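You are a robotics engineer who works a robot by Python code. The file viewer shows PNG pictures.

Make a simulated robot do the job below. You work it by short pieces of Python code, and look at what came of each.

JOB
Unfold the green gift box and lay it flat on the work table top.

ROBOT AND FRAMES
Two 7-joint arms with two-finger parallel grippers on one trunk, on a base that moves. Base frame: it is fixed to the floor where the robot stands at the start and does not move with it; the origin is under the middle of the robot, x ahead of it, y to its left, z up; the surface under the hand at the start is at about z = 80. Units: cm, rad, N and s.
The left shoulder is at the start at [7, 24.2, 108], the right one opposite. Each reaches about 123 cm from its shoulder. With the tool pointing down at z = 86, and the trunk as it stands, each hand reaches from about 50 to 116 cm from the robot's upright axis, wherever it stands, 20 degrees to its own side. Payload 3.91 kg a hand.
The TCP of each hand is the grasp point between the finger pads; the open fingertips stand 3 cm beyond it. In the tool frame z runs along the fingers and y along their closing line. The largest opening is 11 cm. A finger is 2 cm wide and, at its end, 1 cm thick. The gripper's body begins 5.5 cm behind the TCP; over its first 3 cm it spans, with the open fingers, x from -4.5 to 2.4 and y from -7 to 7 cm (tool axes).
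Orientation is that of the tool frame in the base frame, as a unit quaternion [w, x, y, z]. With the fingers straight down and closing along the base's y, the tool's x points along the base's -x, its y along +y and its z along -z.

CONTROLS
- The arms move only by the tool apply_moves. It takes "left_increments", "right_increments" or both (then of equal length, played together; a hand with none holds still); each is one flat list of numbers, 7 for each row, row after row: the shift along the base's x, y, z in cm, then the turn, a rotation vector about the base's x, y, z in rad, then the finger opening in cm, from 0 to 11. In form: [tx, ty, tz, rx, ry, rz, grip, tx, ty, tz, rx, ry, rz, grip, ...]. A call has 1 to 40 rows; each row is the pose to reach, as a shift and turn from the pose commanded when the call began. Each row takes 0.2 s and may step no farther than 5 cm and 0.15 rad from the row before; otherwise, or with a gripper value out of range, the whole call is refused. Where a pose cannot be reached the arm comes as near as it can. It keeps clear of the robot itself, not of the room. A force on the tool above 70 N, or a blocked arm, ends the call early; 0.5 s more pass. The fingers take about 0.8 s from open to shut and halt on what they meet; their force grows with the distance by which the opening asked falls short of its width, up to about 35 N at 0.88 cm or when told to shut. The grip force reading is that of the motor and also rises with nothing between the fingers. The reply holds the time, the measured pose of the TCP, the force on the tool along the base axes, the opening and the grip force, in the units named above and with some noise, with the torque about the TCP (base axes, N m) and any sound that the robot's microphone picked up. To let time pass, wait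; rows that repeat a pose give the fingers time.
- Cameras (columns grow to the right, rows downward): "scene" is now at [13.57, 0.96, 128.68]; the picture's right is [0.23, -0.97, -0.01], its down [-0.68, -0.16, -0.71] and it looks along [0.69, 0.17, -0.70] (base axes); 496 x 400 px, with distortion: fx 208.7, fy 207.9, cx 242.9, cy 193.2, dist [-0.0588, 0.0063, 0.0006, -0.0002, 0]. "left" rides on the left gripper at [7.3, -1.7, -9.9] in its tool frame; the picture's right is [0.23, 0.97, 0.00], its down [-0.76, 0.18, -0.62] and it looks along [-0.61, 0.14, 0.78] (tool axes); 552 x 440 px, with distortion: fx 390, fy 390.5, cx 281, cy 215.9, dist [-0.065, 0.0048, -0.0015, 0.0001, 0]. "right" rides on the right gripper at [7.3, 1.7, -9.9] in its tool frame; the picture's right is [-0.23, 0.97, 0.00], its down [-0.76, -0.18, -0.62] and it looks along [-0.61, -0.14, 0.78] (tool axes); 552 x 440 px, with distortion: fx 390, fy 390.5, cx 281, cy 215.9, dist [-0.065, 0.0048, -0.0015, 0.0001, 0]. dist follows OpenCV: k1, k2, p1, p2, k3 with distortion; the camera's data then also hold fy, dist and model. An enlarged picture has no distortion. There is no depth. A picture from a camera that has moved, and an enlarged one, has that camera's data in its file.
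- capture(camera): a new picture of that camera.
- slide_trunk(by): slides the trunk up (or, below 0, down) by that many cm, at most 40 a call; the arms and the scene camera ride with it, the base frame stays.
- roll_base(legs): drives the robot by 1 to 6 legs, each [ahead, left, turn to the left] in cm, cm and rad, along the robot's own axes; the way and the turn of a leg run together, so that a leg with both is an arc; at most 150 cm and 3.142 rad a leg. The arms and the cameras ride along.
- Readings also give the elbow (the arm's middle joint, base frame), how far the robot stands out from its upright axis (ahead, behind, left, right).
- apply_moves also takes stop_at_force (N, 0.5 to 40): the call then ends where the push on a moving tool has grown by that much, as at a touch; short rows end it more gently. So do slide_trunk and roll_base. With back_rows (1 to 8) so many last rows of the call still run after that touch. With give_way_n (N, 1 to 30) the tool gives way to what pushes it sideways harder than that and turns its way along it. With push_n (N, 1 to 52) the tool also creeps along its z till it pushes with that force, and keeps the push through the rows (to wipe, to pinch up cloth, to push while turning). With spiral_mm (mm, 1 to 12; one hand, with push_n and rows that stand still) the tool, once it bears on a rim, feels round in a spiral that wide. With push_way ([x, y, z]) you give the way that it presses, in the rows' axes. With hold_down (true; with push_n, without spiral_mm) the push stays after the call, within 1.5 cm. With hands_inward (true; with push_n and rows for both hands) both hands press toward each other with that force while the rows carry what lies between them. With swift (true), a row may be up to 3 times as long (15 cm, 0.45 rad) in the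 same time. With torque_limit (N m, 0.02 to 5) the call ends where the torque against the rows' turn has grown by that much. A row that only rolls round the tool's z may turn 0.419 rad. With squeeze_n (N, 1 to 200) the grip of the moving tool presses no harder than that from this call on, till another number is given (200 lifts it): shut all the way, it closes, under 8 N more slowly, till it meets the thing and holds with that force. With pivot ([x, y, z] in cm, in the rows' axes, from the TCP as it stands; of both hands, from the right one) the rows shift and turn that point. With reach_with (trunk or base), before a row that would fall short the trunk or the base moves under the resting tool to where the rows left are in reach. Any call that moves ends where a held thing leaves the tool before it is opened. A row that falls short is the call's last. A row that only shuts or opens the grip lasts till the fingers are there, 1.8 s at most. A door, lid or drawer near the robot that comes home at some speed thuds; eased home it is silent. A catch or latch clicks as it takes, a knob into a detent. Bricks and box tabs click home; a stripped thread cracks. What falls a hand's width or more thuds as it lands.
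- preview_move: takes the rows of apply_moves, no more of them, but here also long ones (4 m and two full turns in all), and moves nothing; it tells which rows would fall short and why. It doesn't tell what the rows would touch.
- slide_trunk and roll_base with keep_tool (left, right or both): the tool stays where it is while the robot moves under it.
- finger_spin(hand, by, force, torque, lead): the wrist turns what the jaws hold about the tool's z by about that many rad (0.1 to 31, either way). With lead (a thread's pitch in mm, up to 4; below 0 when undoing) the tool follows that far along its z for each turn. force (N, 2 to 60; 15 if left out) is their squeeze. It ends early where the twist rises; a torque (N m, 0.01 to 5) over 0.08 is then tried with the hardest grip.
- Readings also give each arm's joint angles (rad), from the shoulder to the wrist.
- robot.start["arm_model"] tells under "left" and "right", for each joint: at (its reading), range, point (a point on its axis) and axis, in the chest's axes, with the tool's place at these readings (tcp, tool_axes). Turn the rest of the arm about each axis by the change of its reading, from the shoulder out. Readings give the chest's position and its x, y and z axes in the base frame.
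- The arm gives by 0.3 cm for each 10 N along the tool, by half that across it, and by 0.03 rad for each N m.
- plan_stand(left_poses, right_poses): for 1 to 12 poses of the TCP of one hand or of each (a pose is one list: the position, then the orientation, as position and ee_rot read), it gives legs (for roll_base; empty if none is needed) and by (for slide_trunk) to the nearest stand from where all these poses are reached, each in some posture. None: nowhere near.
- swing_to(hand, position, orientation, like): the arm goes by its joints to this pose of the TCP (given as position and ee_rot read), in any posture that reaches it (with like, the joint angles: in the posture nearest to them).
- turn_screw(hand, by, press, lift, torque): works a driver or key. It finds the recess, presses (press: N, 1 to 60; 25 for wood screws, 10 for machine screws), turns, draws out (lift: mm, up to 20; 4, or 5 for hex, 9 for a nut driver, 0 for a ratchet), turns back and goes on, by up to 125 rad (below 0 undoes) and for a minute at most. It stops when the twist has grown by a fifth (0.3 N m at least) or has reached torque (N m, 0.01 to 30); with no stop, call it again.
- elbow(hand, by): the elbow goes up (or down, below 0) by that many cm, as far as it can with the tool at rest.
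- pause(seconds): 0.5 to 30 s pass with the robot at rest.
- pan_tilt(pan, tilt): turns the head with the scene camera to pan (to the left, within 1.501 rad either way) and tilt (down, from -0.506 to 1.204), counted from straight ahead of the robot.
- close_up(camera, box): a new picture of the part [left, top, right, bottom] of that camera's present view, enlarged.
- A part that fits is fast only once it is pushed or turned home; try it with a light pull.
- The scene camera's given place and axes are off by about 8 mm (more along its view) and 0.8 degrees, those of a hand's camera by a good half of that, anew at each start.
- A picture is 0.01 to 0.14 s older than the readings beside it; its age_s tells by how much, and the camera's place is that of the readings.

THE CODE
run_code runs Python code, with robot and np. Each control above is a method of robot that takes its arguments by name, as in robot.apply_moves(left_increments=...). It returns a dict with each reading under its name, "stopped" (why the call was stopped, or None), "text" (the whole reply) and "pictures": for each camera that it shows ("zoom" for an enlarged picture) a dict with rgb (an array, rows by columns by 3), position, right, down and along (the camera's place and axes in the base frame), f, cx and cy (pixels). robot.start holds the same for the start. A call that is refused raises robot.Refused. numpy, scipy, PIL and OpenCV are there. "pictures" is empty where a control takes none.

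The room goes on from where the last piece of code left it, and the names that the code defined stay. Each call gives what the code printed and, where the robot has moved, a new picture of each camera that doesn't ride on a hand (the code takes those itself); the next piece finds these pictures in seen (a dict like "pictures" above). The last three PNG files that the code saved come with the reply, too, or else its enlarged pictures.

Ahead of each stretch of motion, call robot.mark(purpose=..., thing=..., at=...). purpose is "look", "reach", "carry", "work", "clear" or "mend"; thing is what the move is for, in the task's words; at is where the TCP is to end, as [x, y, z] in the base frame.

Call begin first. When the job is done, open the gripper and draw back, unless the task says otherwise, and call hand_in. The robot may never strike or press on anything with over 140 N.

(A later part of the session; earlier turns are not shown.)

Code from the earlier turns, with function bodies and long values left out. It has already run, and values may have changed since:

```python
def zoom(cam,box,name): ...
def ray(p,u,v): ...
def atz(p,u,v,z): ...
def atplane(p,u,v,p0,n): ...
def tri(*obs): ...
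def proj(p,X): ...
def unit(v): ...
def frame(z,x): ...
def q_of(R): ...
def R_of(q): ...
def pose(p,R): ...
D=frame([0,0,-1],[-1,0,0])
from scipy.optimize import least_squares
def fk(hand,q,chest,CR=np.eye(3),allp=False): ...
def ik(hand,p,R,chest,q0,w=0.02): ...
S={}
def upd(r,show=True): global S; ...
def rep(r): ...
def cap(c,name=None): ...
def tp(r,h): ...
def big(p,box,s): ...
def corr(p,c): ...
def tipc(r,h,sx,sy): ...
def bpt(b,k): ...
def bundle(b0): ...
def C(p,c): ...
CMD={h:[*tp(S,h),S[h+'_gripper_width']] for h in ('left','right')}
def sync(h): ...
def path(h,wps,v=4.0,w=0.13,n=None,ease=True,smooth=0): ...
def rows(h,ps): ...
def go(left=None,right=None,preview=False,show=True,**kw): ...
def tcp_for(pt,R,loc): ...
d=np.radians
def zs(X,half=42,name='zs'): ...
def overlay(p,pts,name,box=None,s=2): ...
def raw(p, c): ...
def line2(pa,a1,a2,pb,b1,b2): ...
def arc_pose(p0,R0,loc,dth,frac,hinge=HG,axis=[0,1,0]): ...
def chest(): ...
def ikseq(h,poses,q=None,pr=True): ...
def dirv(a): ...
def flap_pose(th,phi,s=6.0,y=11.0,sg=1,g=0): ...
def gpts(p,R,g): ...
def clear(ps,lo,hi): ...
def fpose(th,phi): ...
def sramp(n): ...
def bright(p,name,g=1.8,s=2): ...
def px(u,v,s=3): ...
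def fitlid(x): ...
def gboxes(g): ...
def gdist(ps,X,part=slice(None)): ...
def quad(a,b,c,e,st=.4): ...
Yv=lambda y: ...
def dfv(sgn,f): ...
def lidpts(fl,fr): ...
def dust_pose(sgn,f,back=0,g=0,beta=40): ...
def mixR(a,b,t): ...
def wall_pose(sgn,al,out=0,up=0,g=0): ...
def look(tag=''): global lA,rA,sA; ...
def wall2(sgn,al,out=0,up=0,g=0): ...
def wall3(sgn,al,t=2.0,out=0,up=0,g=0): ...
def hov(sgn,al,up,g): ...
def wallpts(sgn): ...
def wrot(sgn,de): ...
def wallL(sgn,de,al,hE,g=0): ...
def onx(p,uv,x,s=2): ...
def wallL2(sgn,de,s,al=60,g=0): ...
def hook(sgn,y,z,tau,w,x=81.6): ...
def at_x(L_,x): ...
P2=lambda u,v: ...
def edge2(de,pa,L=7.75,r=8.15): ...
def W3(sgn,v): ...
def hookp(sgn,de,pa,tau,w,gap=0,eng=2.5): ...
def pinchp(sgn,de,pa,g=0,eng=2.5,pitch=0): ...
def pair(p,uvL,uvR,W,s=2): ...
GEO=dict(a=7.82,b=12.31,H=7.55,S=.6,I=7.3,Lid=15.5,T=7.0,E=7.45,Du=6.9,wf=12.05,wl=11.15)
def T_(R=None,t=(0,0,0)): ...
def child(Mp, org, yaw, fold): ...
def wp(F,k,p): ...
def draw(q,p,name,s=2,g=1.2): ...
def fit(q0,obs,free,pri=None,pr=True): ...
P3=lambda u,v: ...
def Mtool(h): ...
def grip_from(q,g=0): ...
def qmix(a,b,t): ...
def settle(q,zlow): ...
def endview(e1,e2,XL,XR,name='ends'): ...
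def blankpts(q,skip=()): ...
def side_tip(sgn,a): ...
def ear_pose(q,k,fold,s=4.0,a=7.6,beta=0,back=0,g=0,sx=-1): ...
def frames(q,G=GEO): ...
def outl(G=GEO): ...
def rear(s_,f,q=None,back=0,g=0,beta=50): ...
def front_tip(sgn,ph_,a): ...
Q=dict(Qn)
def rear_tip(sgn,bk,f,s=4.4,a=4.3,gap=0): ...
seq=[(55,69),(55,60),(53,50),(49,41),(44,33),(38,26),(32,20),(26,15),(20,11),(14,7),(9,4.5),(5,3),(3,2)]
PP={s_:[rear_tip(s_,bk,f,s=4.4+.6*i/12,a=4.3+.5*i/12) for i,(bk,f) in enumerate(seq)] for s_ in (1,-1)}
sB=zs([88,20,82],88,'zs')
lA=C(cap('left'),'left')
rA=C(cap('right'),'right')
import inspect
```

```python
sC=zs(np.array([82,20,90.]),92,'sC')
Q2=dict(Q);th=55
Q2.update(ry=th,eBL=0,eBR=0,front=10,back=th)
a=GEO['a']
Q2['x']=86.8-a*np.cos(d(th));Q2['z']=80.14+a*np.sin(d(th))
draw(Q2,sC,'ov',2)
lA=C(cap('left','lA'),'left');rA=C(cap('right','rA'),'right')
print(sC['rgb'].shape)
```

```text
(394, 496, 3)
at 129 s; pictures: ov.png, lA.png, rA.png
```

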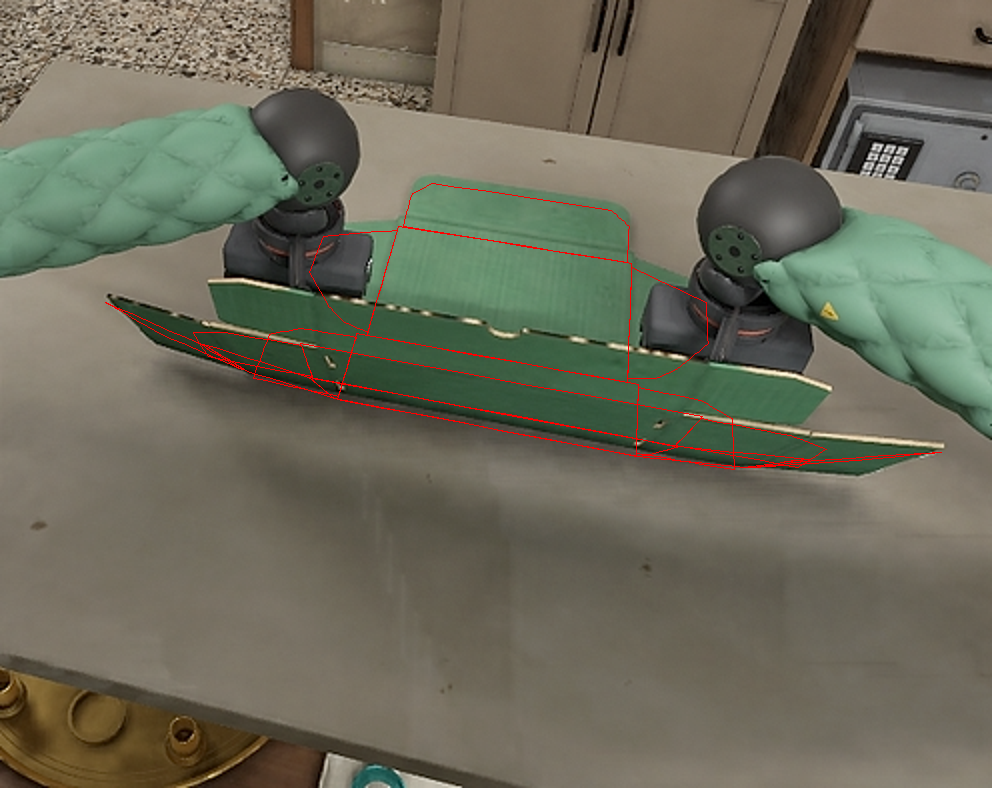

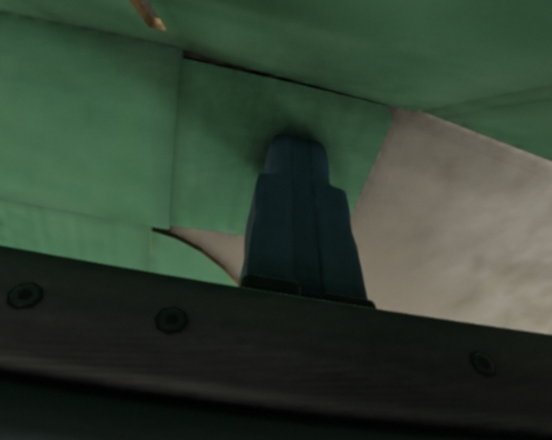

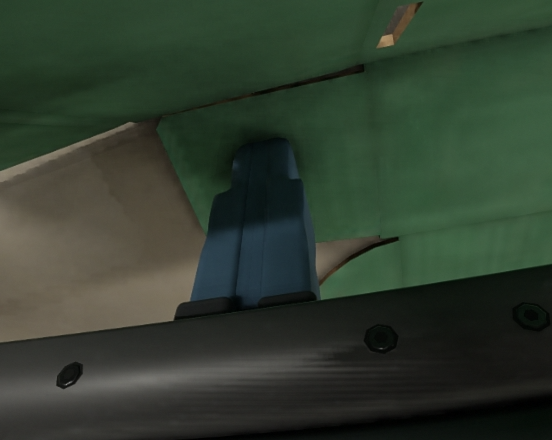

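```python
O=outl()
for k in ('front','eFL','eFR','inL','inR','sideL','eBL','tuck'): print(k,np.round(O[k],2).tolist())
F=frames(Q2)
for k in ('eFL','eFR','inL','inR'):
    print(k,[np.round(wp(F,k,v),1).tolist() for v in O[k]])
bright(sC,'sCb',1.3,3)
```

```text
front [[0.0, -12.05], [7.65, -12.05], [7.65, 12.05], [0.0, 12.05]]
eFL [[0.0, 0.3], [7.45, 0.5], [7.45, 5.7], [5.0, 7.1], [0.0, 7.25]]
eFR [[0.0, -0.3], [7.45, -0.5], [7.45, -5.7], [5.0, -7.1], [0.0, -7.25]]
inL [[0.0, -7.5], [7.5, -7.5], [7.5, 7.5], [0.0, 7.5]]
inR [[0.0, -7.5], [7.5, -7.5], [7.5, 7.5], [0.0, 7.5]]
sideL [[0.0, -7.96], [7.85, -7.96], [7.85, 7.96], [0.0, 7.96]]
eBL [[0.0, -0.3], [7.45, -0.5], [7.45, -5.7], [5.0, -7.1], [0.0, -7.25]]
tuck [[0.0, -10.7], [5.0, -10.7], [7.0, -8.9], [7.0, 8.9], [5.0, 10.7], [0.0, 10.7]]
eFL [[77.7, 32.1, 93.2], [77.6, 39.6, 93.4], [75.5, 39.6, 98.1], [74.9, 37.1, 99.4], [74.8, 32.1, 99.5]]
eFR [[77.7, 8.0, 93.2], [77.6, 0.6, 93.4], [75.4, 0.6, 98.1], [74.8, 3.0, 99.4], [74.7, 8.0, 99.5]]
inL [[87.4, 40.7, 81.0], [88.8, 48.1, 81.9], [80.2, 48.1, 94.2], [78.8, 40.8, 93.3]]
inR [[78.6, -0.7, 93.1], [80.2, -7.9, 94.3], [88.8, -7.9, 82.0], [87.2, -0.7, 80.9]]
at 129 s; pictures: sCb.png
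```

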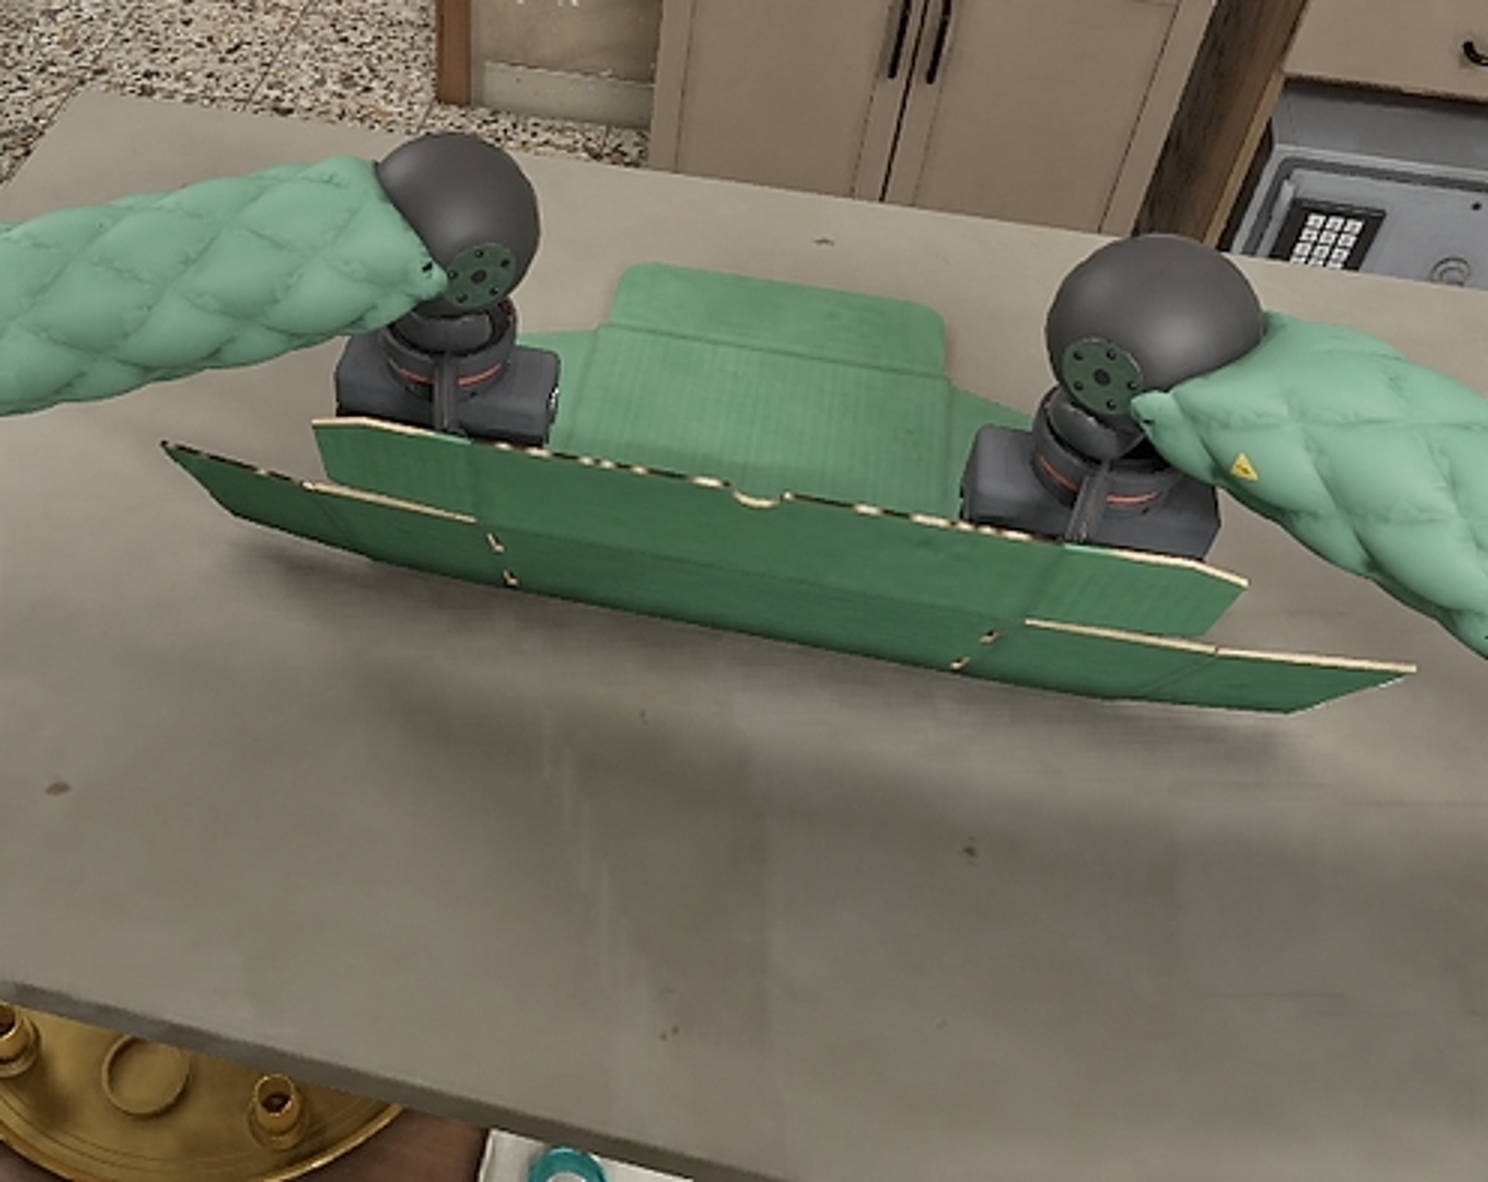

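```python
F=frames(Q2)
def loc_by(k,pts,front=True):
    # choose local point with the highest/lowest z
    W=[wp(F,k,v)[2] for v in pts];return pts[int(np.argmax(W) if front else np.argmin(W))]
obs=[(sC,P3(313,424),'eFL',(7.45,5.7)),(sC,P3(365,422),'eFL',(5,7.1)),(sC,P3(1247,583),'eFR',(7.45,-5.7)),(sC,P3(1198,563),'eFR',(5,-7.1)),
(sC,P3(163,443),'inL',loc_by('inL',[(7.5,7.5),(7.5,-7.5)])),(sC,P3(238,517),'inL',loc_by('inL',[(7.5,7.5),(7.5,-7.5)],False)),
(sC,P3(1415,668),'inR',loc_by('inR',[(7.5,7.5),(7.5,-7.5)])),(sC,P3(1290,712),'inR',loc_by('inR',[(7.5,7.5),(7.5,-7.5)],False)),
(sC,P3(475,520),'sideL',loc_by('sideL',[(0,7.96),(0,-7.96)])),(sC,P3(1027,622),'sideR',loc_by('sideR',[(0,7.96),(0,-7.96)])),
(sC,P3(305,485),'sideL',loc_by('sideL',[(7.85,7.96),(7.85,-7.96)])),(sC,P3(1216,650),'sideR',loc_by('sideR',[(7.85,7.96),(7.85,-7.96)]))]
def rocked(q,hx,th):
    q=dict(q);q['ry']=th;q['back']=th;q['x']=hx-GEO['a']*np.cos(d(th));q['z']=80.14+GEO['a']*np.sin(d(th));return q
free=['y','rz','front','eFL','eFR','sideL','sideR','s2L','s2R']
def f(x):
    q=dict(Q2);q.update(zip(free,x[2:]));q=rocked(q,x[0],x[1]);F=frames(q);res=[]
    for p,uv,k,loc in obs:
        X=wp(F,k,loc);res+=list((proj(p,X)[0]-uv)/p['f']*np.linalg.norm(X-p['position'])/.1)
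    for k in free: res.append((q[k]-Q2[k])/{'front':20}.get(k,3))
    return np.array(res)
s=least_squares(f,[86.8,55]+[Q2[k] for k in free],loss='soft_l1',f_scale=1.5)
print(s.x.round(2),np.round(np.hypot(*s.fun[:2*len(obs)].reshape(-1,2).T),1))
Q3=dict(Q2);Q3.update(zip(free,s.x[2:]));Q3=rocked(Q3,s.x[0],s.x[1]);HX=s.x[0]
draw(Q3,sC,'ov',2);draw(Q3,lA,'ovl',2);draw(Q3,rA,'ovr',2)
F=frames(Q3)
print(wp(F,'front',(0,0)),wp(F,'front',(7.65,0)))
```

```text
[87.4  61.05 19.92 -0.07 14.34  2.89  4.01  2.2   1.84  4.28  5.34] [0.7 1.3 0.9 2.3 0.3 0.9 1.1 2.6 0.7 0.4 5.1 0.6]
[79.83 19.92 93.83] [ 77.9   19.92 101.23]
at 129 s; pictures: ov.png, ovl.png, ovr.png
```

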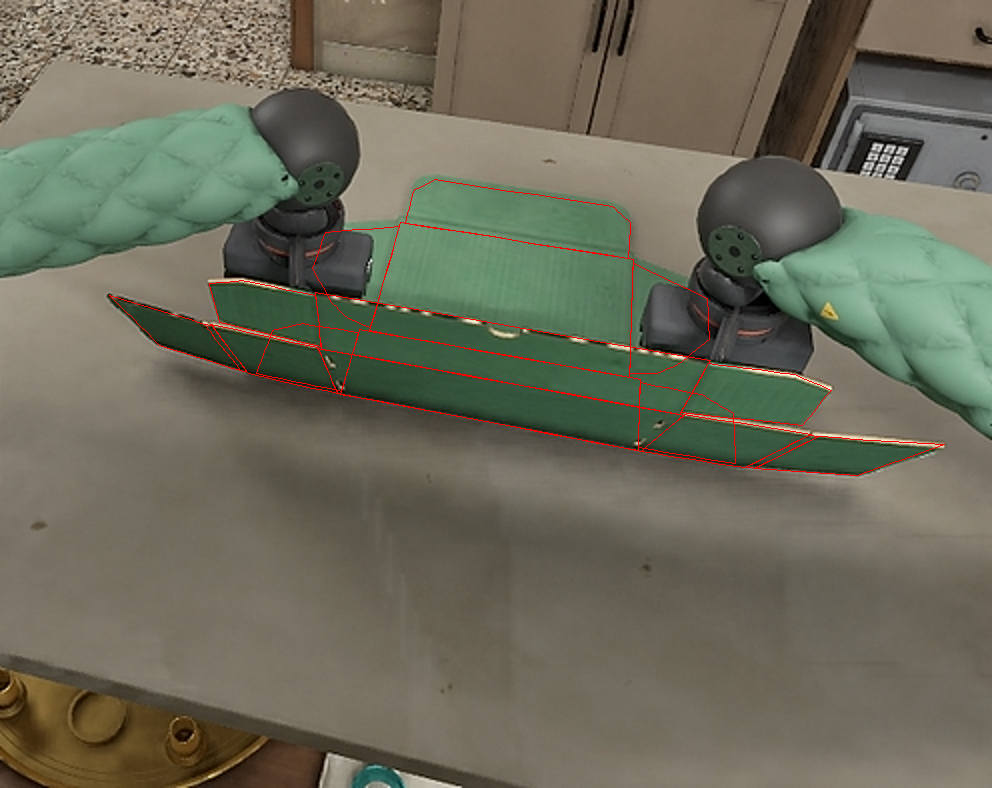

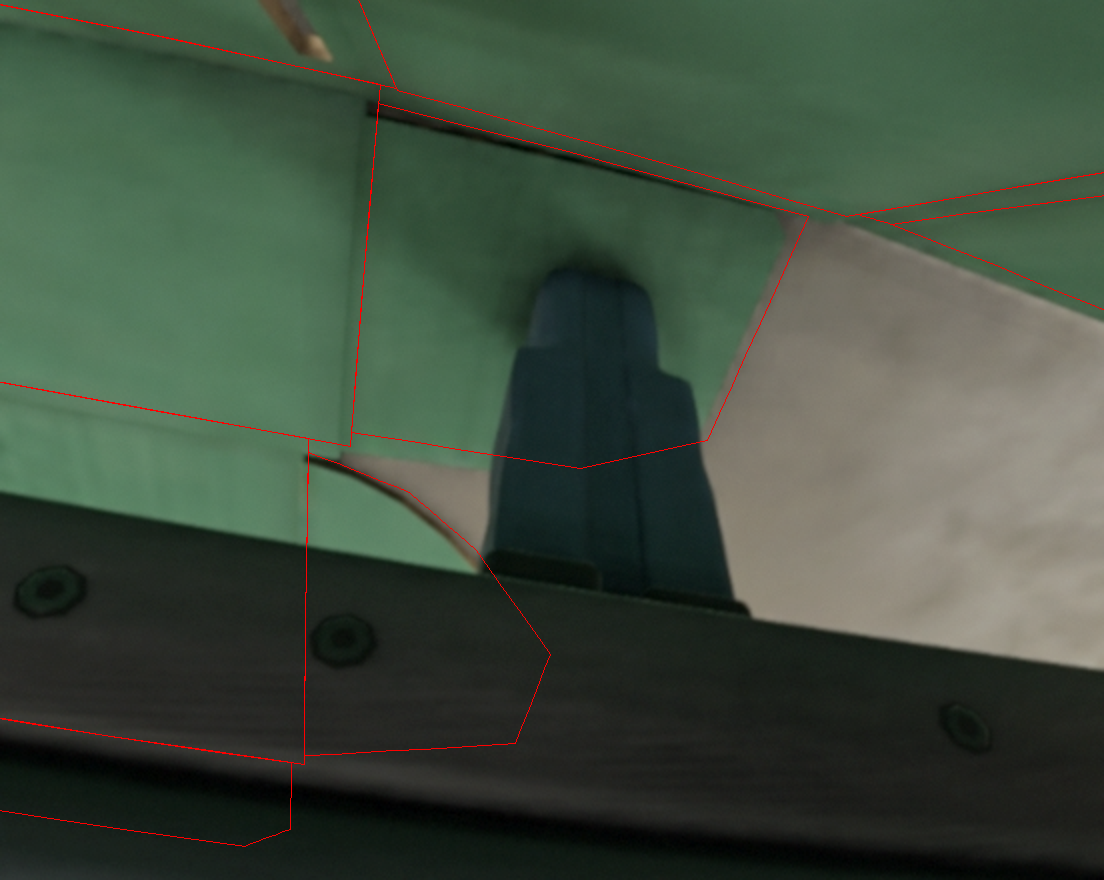

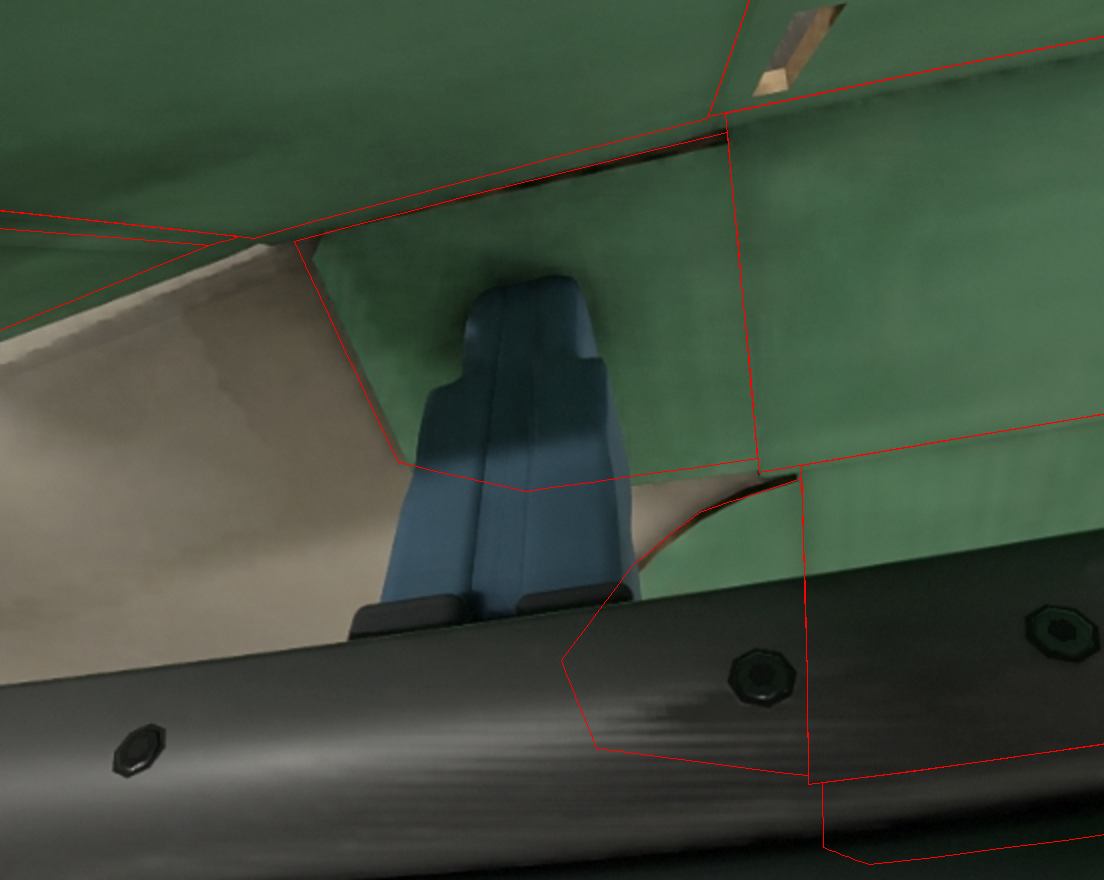

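```python
sync('left');sync('right')
pr=path('right',[((91.5,3.9,88),D,0),((92.5,3.0,97),D,0)],smooth=1)
X=blankpts(Q3,skip=('eBL','eBR','back','lid','dustL','dustR','tuck'))
print(gdist([CMD['right']]+pr,X),gdist([CMD['left']],X))
robot.mark(purpose='work',thing='rear ears of the green gift box (hold the creases flat)',at=[90.5,3.95,83.3])
r=robot.pause(seconds=5);upd(r,True)
robot.mark(purpose='reach',thing='raised floor panel of the green gift box',at=[92.5,3.0,97])
r=go(right=pr);sync('right')
rB=C(cap('right'),'right');sD=zs(np.array([82,20,90.]),92,'sD')
draw(Q3,rB,'ovr',2);draw(Q3,sD,'ov',2);bright(rB,'rB',1.3,2)
```

```text
[-0.2, 0.6, 1.7, 2.9, 4.1, 5.3, 6.4] [-0.1]
t 133.9 stopped None
left [90.76 36.34 83.38] z [ 0.    0.01 -1.  ] F [-0.6, 0.0, 14.7] T [-0.02, 0.05, 0.02] w 0.0 gf 27.4 q [ 0.94  0.7  -1.23  1.76  1.09 -1.56  0.97] el [ 60.41  76.59 103.64]
right [90.53  3.95 83.34] z [ 0.01 -0.   -1.  ] F [-2.9, -1.2, 14.7] T [-0.03, 0.09, 0.01] w 0.02 gf 27.4 q [ 0.9   0.67 -1.18  1.77 -2.09  1.62 -2.15] el [ 60.64 -35.18 102.23]
t 136.1 stopped None
left [90.77 36.33 83.38] z [ 0.    0.01 -1.  ] F [-1.2, 1.0, 13.9] T [0.03, 0.09, -0.01] w 0.0 gf 27.4 q [ 0.94  0.7  -1.23  1.77  1.09 -1.56  0.98] el [ 60.02  76.45 103.94]
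right [92.38  2.93 96.29] z [-0.01 -0.   -1.  ] F [0.3, 0.4, 0.2] T [-0.02, 0.02, -0.01] w 0.02 gf 27.6 q [ 1.03  0.68 -1.11  1.82 -1.96  1.77 -2.13] el [ 63.54 -35.43 107.38]
at 136 s; pictures: scene, ovr.png, ov.png, rB.png
```

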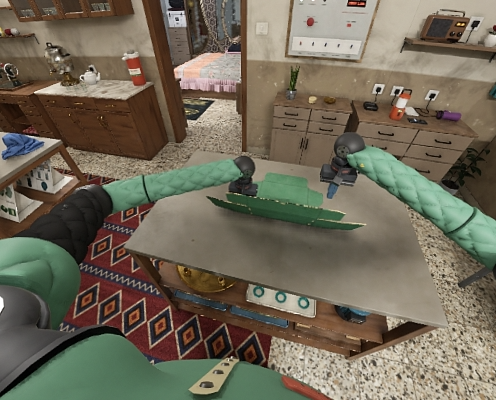

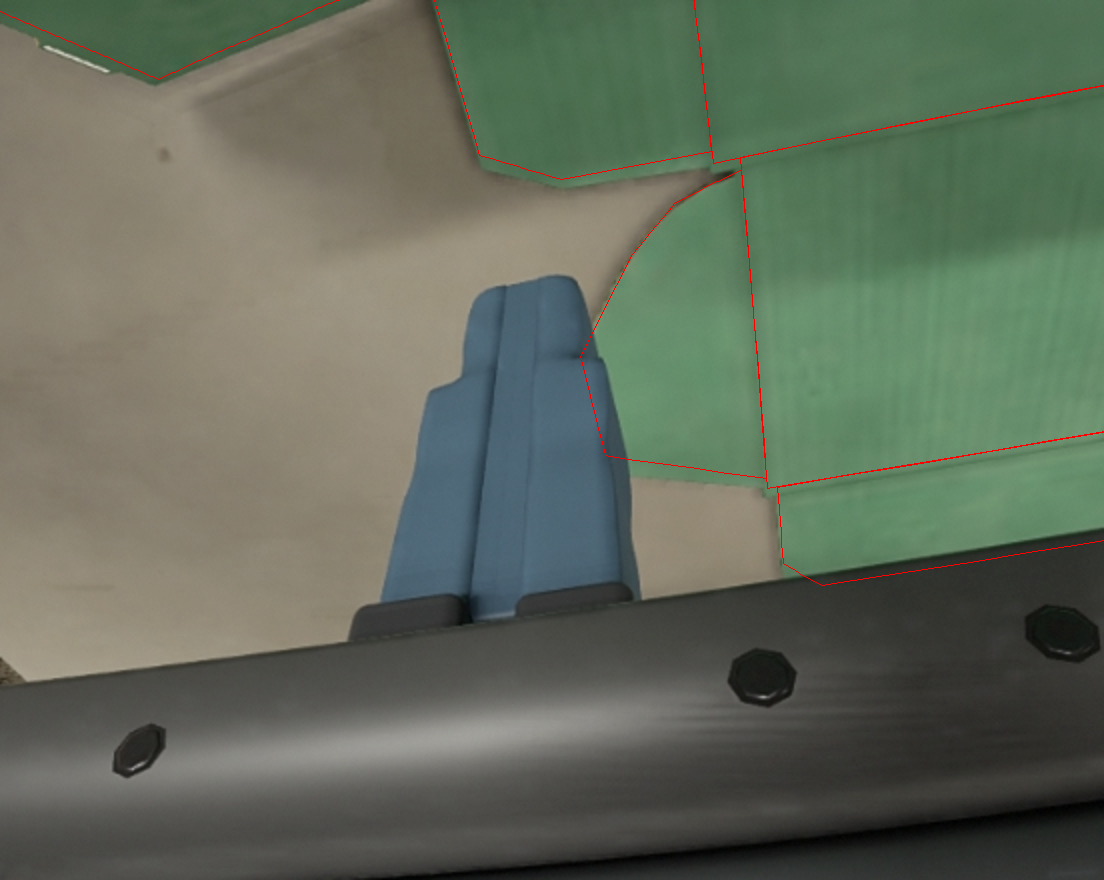

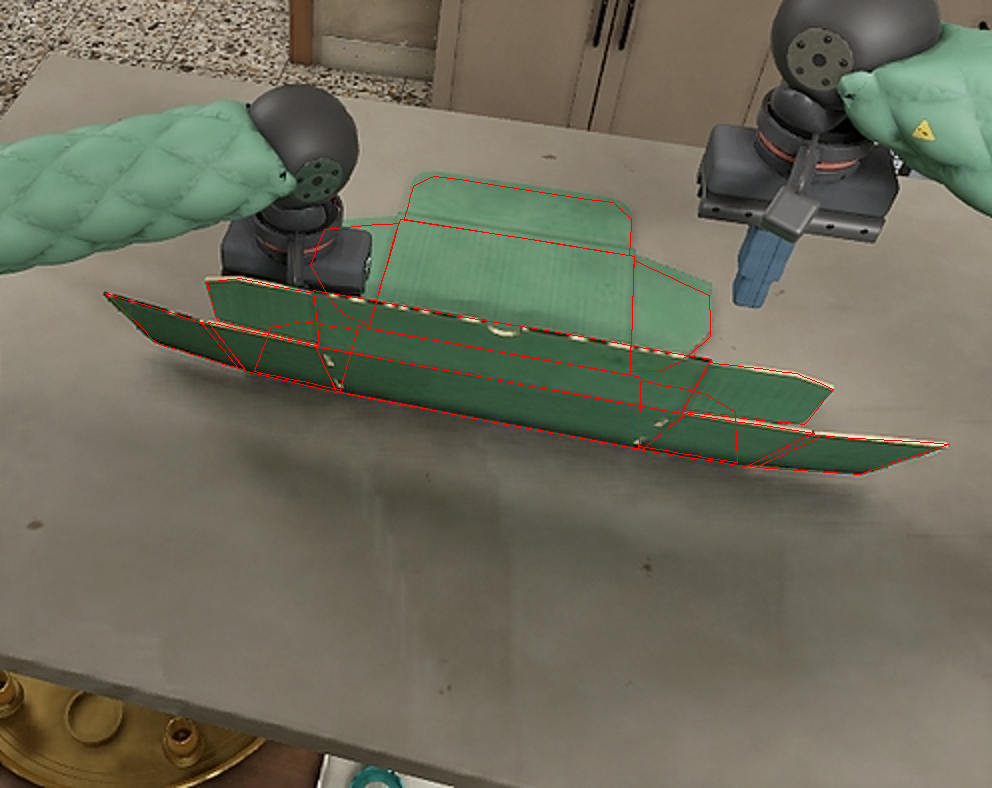

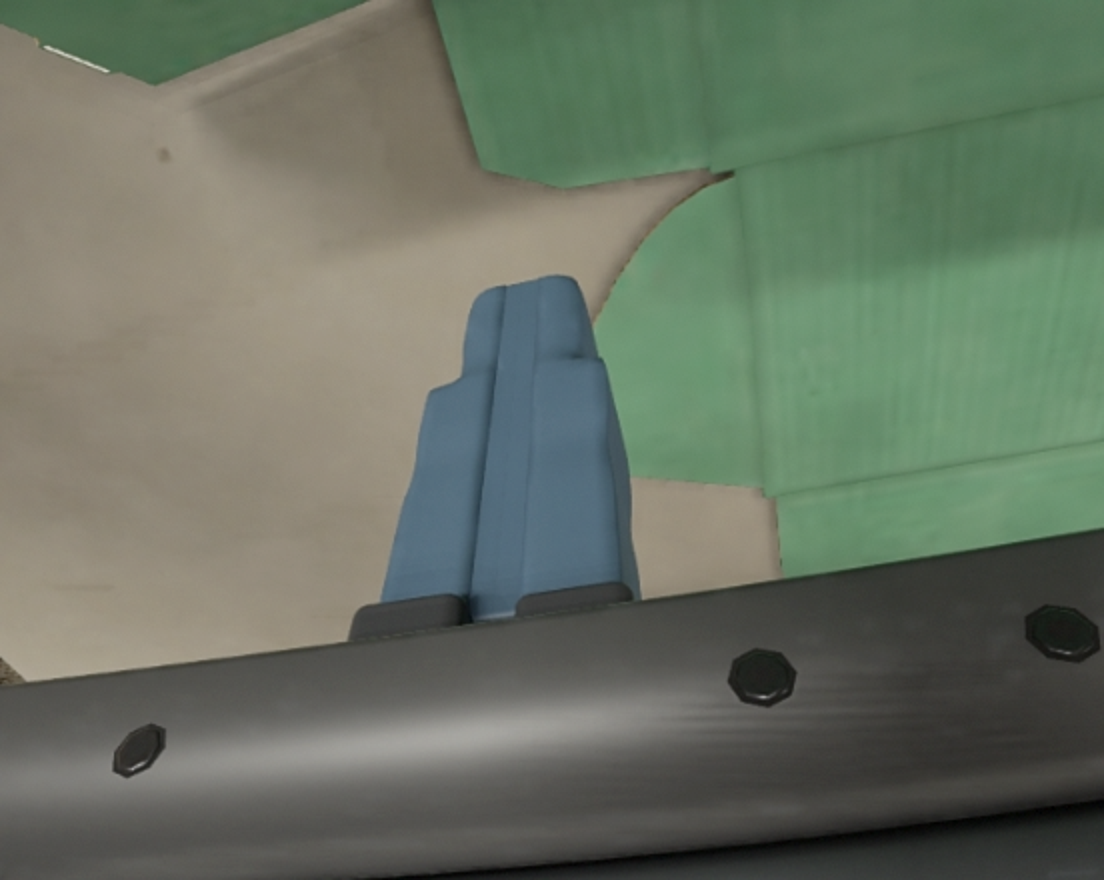

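```python
F=frames(Q3)
print(O['eBR'],O['back'])
# local fit of the flat rear part from the right camera
ob=[(rB,P2(482,168),'eBR',(7.45,5.7)),(rB,P2(565,187),'eBR',(5,7.1)),(rB,P2(707,168),'eBR',(0,7.3))]
for p,uv,k,loc in ob:
    X=wp(F,k,loc);print(k,loc,X.round(2),atz(p,uv,80.27).round(2))
print('inner rear corner',wp(F,'inR',loc_by('inR',[(7.5,7.5),(7.5,-7.5)],False)).round(2))
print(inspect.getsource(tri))
Z=C(zoom('right',[200,0,400,160],'rz'),'right')
```

```text
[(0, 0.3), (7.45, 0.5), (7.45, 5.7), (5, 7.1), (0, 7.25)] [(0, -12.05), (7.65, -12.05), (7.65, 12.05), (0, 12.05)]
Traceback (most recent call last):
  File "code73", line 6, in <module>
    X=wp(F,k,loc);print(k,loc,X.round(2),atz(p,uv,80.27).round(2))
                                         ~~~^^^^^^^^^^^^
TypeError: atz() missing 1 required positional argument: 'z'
at 136 s; pictures: none, as the robot has not moved
```

```python
for p,uv,k,loc in ob:
    X=wp(F,k,loc);print(k,loc,X.round(2),atz(p,*uv,80.27).round(2))
print('from the pressed picture')
for uv in (P2(400,458),P2(632,486),P2(757,475),P2(318,243)): print(atz(rA,*uv,80.27).round(2))
print('inner rear corner',wp(F,'inR',loc_by('inR',[(7.5,7.5),(7.5,-7.5)],False)).round(2))
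Z=C(zoom('right',[200,0,400,160],'rz'),'right')
```

```text
eBR (7.45, 5.7) [93.08  0.41 80.14] [93.48  0.4  80.27]
eBR (5, 7.1) [94.48  2.85 80.14] [94.72  2.92 80.27]
eBR (0, 7.3) [94.69  7.85 80.14] [95.11  7.63 80.27]
from the pressed picture
[92.87  0.55 80.27]
[94.73  5.14 80.27]
[95.01  7.8  80.27]
[87.97  0.86 80.27]
inner rear corner [88.27 -8.29 81.  ]
at 136 s; pictures: rz.png
```

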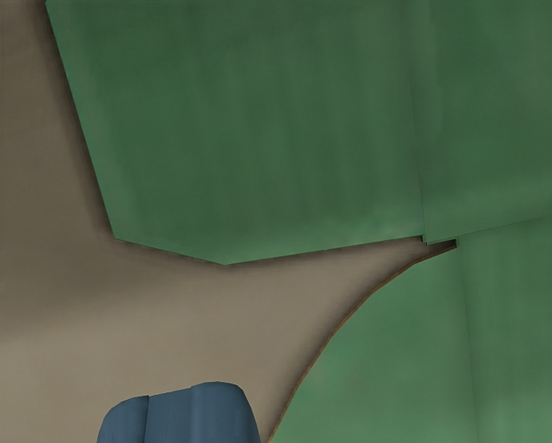

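```python
X,e=tri((sC,*P3(1290,712)),(rB,*P2(158,85)));print(X.round(2),e)
for hx in (87.4,87.7):
    nrm=np.array([np.sin(d(61)),0,np.cos(d(61))]);print('offset from floor plane',(X-np.array([hx,0,80.14]))@nrm)
HX=87.6
Q3=rocked(Q3,HX,61)
def state(th,fr=14):
    q=rocked(Q3,HX,th);q['front']=fr;return q
# contact on the front wall's inner face, 4 cm past the front crease
def pose(th,fr,tilt,off=0,s=4.0,y=18.0):
    F=frames(state(th,fr));c=wp(F,'front',(s,0));n=F['front'][:3,2];c=c+n*(0.14+off);c[1]=y
    R=frame([-np.sin(d(tilt)),0,-np.cos(d(tilt))],[-1,0,0])
    # leading edge of the fingertip (tool +x side) touches
    return [c-R.apply([1,0,3]),R,0]
ths=[61,55,48,41,34,27,20,14,8,4,0]
tl=lambda th:25*min(1,th/55)
arc=[pose(t,13 if t>0 else 13,tl(t)) for t in ths]
for t,p in zip(ths,arc): print(t,p[0].round(1),gdist([p],blankpts(state(t,13))))
pre=pose(61,14,25,2.2)
print(pre[0])
ap=path('right',[((90,9,101.5),mixR(D,pre[1],.4),0),(pre[0]+[1.5,-2,.3],pre[1],0),pre],smooth=1)
print(gdist(ap,blankpts(state(61))))
LP=gpts(*CMD['left'])
LP=np.vstack([LP]+[np.array(CMD['left'][0])+[5.5*np.cos(a),5.5*np.sin(a),z] for a in np.linspace(0,6.28,16) for z in (15,20,25,30)])
print('to left hand',gdist(ap+arc,LP))
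ikseq('right',[ap[3],pre]+arc[::3]+[arc[-1]]);
```

```text
[88.47 -8.52 80.86] [0.05, 0.05]
offset from floor plane 1.2793792402662258
offset from floor plane 1.0169933281244097
61 [ 81.2  18.  100. ] [0.2]
55 [79.4 18.  99. ] [0.2]
48 [77.4 18.  97.7] [0.2]
41 [75.5 18.  96.2] [0.2]
34 [73.8 18.  94.5] [0.2]
27 [72.3 18.  92.6] [0.2]
20 [71.1 18.  90.6] [0.2]
14 [70.3 18.  88.7] [0.2]
8 [69.6 18.  86.8] [0.2]
4 [69.3 18.  85.5] [0.2]
0 [69.1 18.  84.2] [0.2]
[ 83.42  18.   100.58]
[6.4, 7.9, 9.1, 7.3, 5.0, 3.4, 2.3]
to left hand [19.6, 17.8, 15.1, 12.2, 9.4, 7.3, 6.1, 6.9, 7.4, 7.4, 7.9, 8.7, 9.7, 10.4, 11.0, 11.7, 12.0, 12.0]
[ 88.03  11.67 101.19] [ 1.07  0.54 -1.09  1.78 -1.69  1.96 -1.97] 0.0 0.0 el [ 67.61 -29.61 107.31] wr [ 93.18  11.67 119.48]
[ 83.42  18.   100.58] [ 1.08  0.46 -1.14  1.78 -1.54  1.98 -1.83] 0.0 0.0 el [ 69.29 -25.38 106.26] wr [ 91.45  17.99 117.81]
[ 81.22  18.   100.  ] [ 1.06  0.47 -1.14  1.83 -1.54  1.97 -1.79] 0.0 0.0 el [ 68.58 -26.07 105.52] wr [ 89.26  17.99 117.22]
[75.46 18.   96.24] [ 0.99  0.52 -1.19  1.99 -1.68  1.89 -1.73] 0.0 0.0 el [ 66.07 -28.32 103.2 ] wr [ 81.54  17.99 114.25]
[71.09 18.   90.59] [ 0.92  0.56 -1.27  2.11 -1.91  1.8  -1.69] 0.0 0.0 el [ 63.34 -30.14 100.76] wr [ 74.09  17.99 109.35]
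[69.31 18.   85.5 ] [ 0.87  0.58 -1.35  2.15 -2.12  1.73 -1.68] 0.0 0.0 el [ 61.35 -31.01  98.94] wr [ 69.92  17.99 104.5 ]
[69.09 18.   84.18] [ 0.86  0.58 -1.37  2.15 -2.17  1.71 -1.68] 0.0 0.0 el [ 60.88 -31.17  98.51] wr [ 69.1   17.99 103.18]
at 136 s; pictures: none, as the robot has not moved
```

```python
robot.mark(purpose='reach',thing='front wall of the green gift box',at=[float(v) for v in pre[0].round(1)])
wps=[((90,9,101.5),mixR(D,pre[1],.4),0),(pre[0]+[1.5,-2,.3],pre[1],0),pre]
ap=path('right',wps,smooth=1)
r=go(right=ap)
robot.mark(purpose='work',thing='floor panel and front wall of the green gift box (fold down flat)',at=[68.9,18,83.3])
wa=[tuple(p) for p in arc[:-1]]+[((68.9,18,83.9),D,0)]
pa=path('right',wa,v=2.0,smooth=1)
r=go(right=pa)
if not r['stopped']:
    hold=[[np.array(CMD['right'][0]),D,0]]*30
    r=go(right=hold,push_n=15,push_way=[0,0,-1],hold_down=True)
    print(r['text'][:900])
sE=zs(np.array([84,20,82.]),92,'sE');bright(sE,'sEb',1.2,2)
rC=C(cap('right','rC'),'right');lC=C(cap('left','lC'),'left')
```

```text
t 137.9 stopped None
left [90.78 36.33 83.38] z [ 0.    0.01 -1.  ] F [-2.1, 0.3, 14.4] T [-0.01, 0.1, -0.06] w 0.0 gf 27.4 q [ 0.94  0.7  -1.23  1.77  1.09 -1.57  0.98] el [ 60.25  76.57 104.02]
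right [ 83.35  18.04 100.52] z [-0.42  0.   -0.91] F [-0.1, 0.3, 0.3] T [0.03, 0.04, -0.03] w 0.02 gf 27.1 q [ 1.28  0.5  -1.41  1.77 -1.4   1.78 -1.83] el [ 72.04 -27.09 114.85]
t 141.2 stopped None
left [90.78 36.34 83.37] z [ 0.    0.01 -1.  ] F [-2.5, 0.3, 15.3] T [0.02, 0.06, -0.03] w 0.0 gf 26.7 q [ 0.94  0.7  -1.23  1.76  1.09 -1.56  0.98] el [ 60.25  76.57 104.02]
right [68.88 18.05 83.9 ] z [ 0.    0.01 -1.  ] F [2.1, -0.1, 0.8] T [0.03, -0.1, 0.02] w 0.02 gf 27.6 q [ 1.1   0.59 -1.63  2.14 -2.08  1.52 -1.55] el [ 66.41 -31.06 107.09]
t 147.4 stopped None
left [90.78 36.33 83.37] z [ 0.    0.01 -1.  ] F [-2.0, 0.3, 14.3] T [0.0, 0.07, 0.02] w 0.0 gf 28.1 q [ 0.94  0.7  -1.23  1.76  1.09 -1.56  0.97] el [ 60.25  76.57 104.02]
right [69.07 18.05 83.35] z [ 0.    0.01 -1.  ] F [-0.5, -2.9, 15.4] T [-0.09, 0.07, -0.01] w 0.02 gf 27.4 q [ 1.09  0.58 -1.63  2.13 -2.08  1.52 -1.56] el [ 66.7  -30.81 106.77]
t: 147.4
left_position: [90.78, 36.33, 83.37]
left_ee_rot: [0.001, 0.001, 1.0, 0.003]
left_force: [-2.0, 0.3, 14.3]
left_mean force: [-1.06, 0.46, 14.2]
left_still pressing with: 15
left_torque: [0.0, 0.07, 0.02]
left_gripper_width: 0.0
left_finger_force: 28.1
left_joint angles: [0.937, 0.702, -1.234, 1.763, 1.091, -1.562, 0.974]
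left_elbow: [60.25, 76.57, 104.02]
right_position: [69.07, 18.05, 83.35]
right_ee_rot: [0.002, 0.002, 1.0, 0.003]
right_force: [-0.5, -2.9, 15.4]
right_mean force: [-0.11, -2.18, 13.75]
right_still pressing with: 15
right_torque: [-0.09, 0.07, -0.01]
right_gripper_width: 0.02
right_finger_force: 27.4
right_joint angles: [1.091, 0.585, -1.634, 2.135, -2.084, 1.518, -1.557]
right_elbow: [66.7, -30.81, 106.77]
right joints allow a turn about the tool's z of: [4.887, -1.571]
trunk travel left (down, up): [-73.1, 20.9]
robot x, y, heading: [17.73, 19.77, 0.003]
stand
at 147 s; pictures: scene, sEb.png, rC.png, lC.png
```

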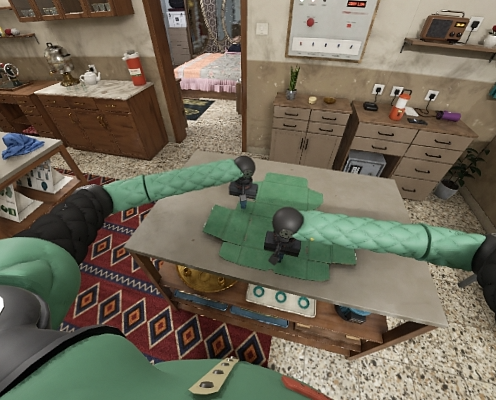

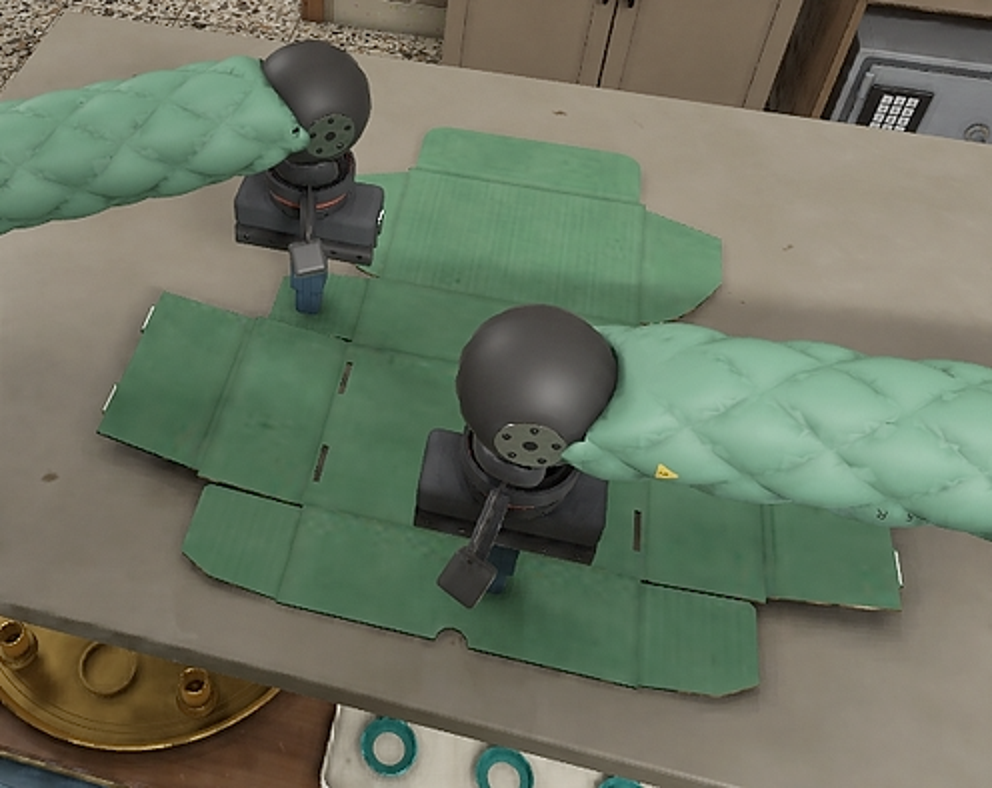

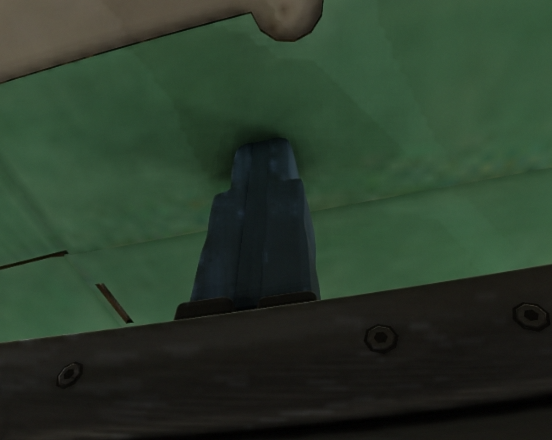

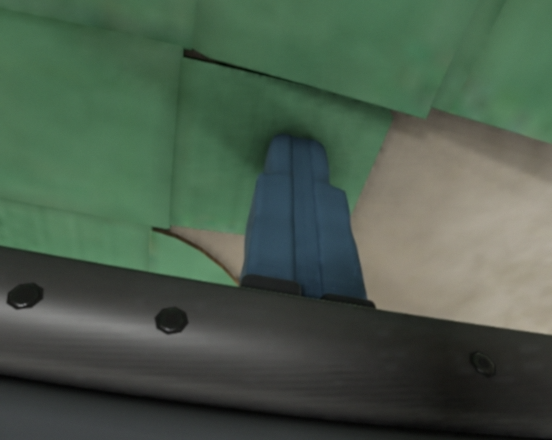

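```python
Q4=rocked(Q3,HX,0);Q4.update(front=0,eFL=0,eFR=0,lid=0,tuck=0,dustL=0,dustR=0)
F=frames(Q4)
def near(k,pts,front=True):
    W=[wp(F,k,v)[0] for v in pts];return pts[int(np.argmin(W) if front else np.argmax(W))]
T_in=[(7.5,7.5),(7.5,-7.5)];T_s=[(7.85,7.96),(7.85,-7.96)];B_s=[(0,7.96),(0,-7.96)]
obs=[(sE,P2(97,433),'inL',near('inL',T_in)),(sE,P2(163,292),'inL',near('inL',T_in,False)),(sE,P2(901,610),'inR',near('inR',T_in)),
(sE,P2(198,476),'sideL',near('sideL',T_s)),(sE,P2(766,603),'sideR',near('sideR',T_s)),(sE,P2(302,504),'sideL',near('sideL',B_s)),(sE,P2(642,580),'sideR',near('sideR',B_s)),
(sE,P2(181,553),'eFL',(7.45,5.7)),(sE,P2(759,686),'eFR',(7.45,-5.7)),(sE,P2(277,604),'front',near('front',[(7.65,-12.05)])),(sE,P2(638,688),'front',(7.65,12.05)),
(sE,P2(643,204),'lid',(15.5,-GEO['wl'])),(sE,P2(410,168),'lid',(15.5,GEO['wl'])),(lC,np.array([426,118.]),'sideL',near('sideL',T_s,False))]
Q4=fit(Q4,obs,['x','y','rz','sideL','sideR','s2L','s2R'])
F=frames(Q4)
for k in ('inL','inR'): print(k,wp(F,k,(0,0)).round(2),wp(F,k,(7.5,0)).round(2))
draw(Q4,sE,'ov',2)
zL=zs(np.array([76,42,81.]),24,'zL');zR=zs(np.array([76,-2,81.]),28,'zR')
```

```text
{'x': 79.6, 'y': 20.0, 'z': np.float64(80.1), 'rx': 0, 'ry': 0, 'rz': 0.0, 'front': 0, 'back': 0, 'lid': 0, 'tuck': 0, 'dustL': 0, 'dustR': 0, 'sideL': 8.2, 's1L': 0, 's2L': 4.9, 'sideR': 4.2, 's1R': 0, 's2R': 10.3, 'eFL': 0, 'eFR': 0, 'eBL': 0, 'eBR': 0}
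res mm [1.7 1.8 0.2 0.3 0.2 2.  2.6 1.5 1.6 2.4 1.6 2.5 2.  3.4]
inL [79.61 40.67 81.34] [79.6  47.97 83.03]
inR [79.62 -0.75 80.76] [79.62 -8.01 82.64]
at 147 s; pictures: ov.png, zL.png, zR.png
```

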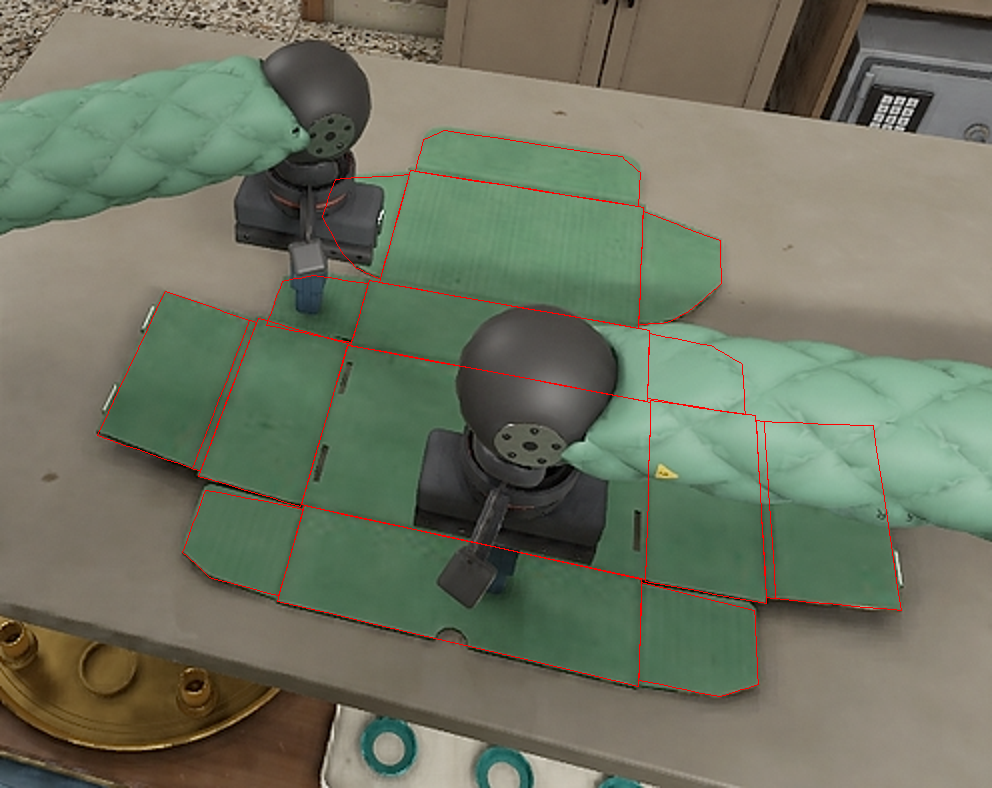

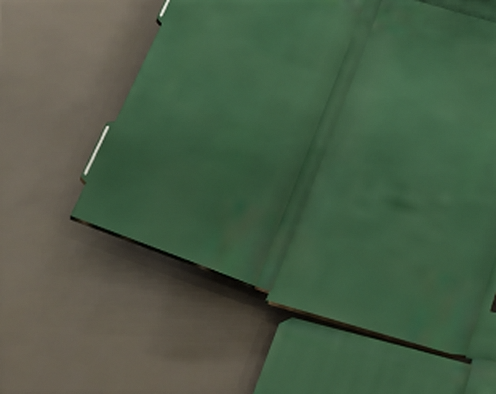

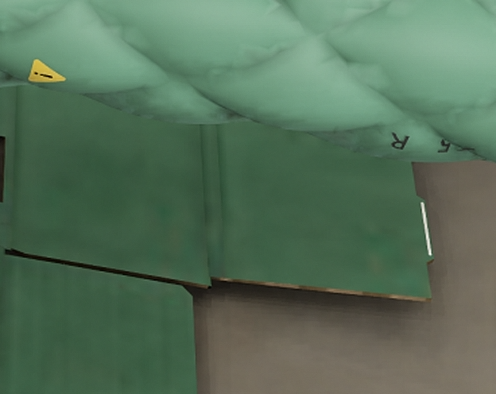

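```python
r=robot.pause(seconds=3);upd(r,False)
for h in ('left','right'):
    sync(h);CMD[h][0]=np.array(CMD[h][0])-[0,0,.6]
robot.mark(purpose='reach',thing='side flaps of the green gift box',at=[79.6,45.3,84.2])
pl=path('left',[((90.3,36.8,88),D,0),((85,41.5,90),D,0),((80.2,45,88.5),D,0),((79.6,45.3,84.0),D,0)],n=12,smooth=1)
pr=path('right',[((69.5,17,88),D,0),((74.5,6,90.5),D,0),((79.2,-4.6,88.5),D,0),((79.6,-5.3,84.0),D,0)],n=12,smooth=1)
r=go(left=pl,right=pr)
sync('left');sync('right')
if not r['stopped']:
    robot.mark(purpose='work',thing='side flaps of the green gift box (press the creases flat)',at=[79.6,45.3,83.3])
    r=go(left=[list(CMD['left'])]*15,right=[list(CMD['right'])]*15,push_n=15,push_way=[0,0,-1],hold_down=True)
sF=zs(np.array([84,20,82.]),92,'sF');bright(sF,'sFb',1.2,2)
q=dict(Q4);q.update(sideL=0,sideR=0,s2L=0,s2R=0);draw(q,sF,'ov',2)
rD=C(cap('right'),'right');lD=C(cap('left'),'left')
```

```text
t 153.4 stopped None
left [79.48 45.2  83.89] z [ 0.  0. -1.] F [-0.4, -0.2, -0.1] T [0.04, 0.01, 0.01] w 0.0 gf 27.0 q [ 0.83  0.96 -1.21  2.04  1.09 -1.51  1.02] el [ 50.43  86.58 106.83]
right [79.78 -5.33 83.9 ] z [-0. -0. -1.] F [-0.7, 0.2, 0.3] T [0.0, 0.01, 0.01] w 0.02 gf 26.9 q [ 1.14  0.97 -1.58  2.04 -1.96  1.38 -2.03] el [ 55.61 -46.71 114.93]
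t 156.6 stopped None
left [79.57 45.35 83.29] z [ 0.  0. -1.] F [-2.3, 1.5, 16.7] T [0.04, 0.13, -0.05] w 0.0 gf 27.1 q [ 0.82  0.95 -1.21  2.02  1.09 -1.51  1.01] el [ 50.61  86.39 106.4 ]
right [79.69 -5.24 83.14] z [-0. -0. -1.] F [-1.9, -2.9, 14.1] T [-0.09, 0.09, -0.01] w 0.02 gf 26.5 q [ 1.13  0.96 -1.58  2.03 -1.97  1.37 -2.03] el [ 55.73 -46.51 114.26]
at 157 s; pictures: scene, sF.png, sFb.png, ov.png
```

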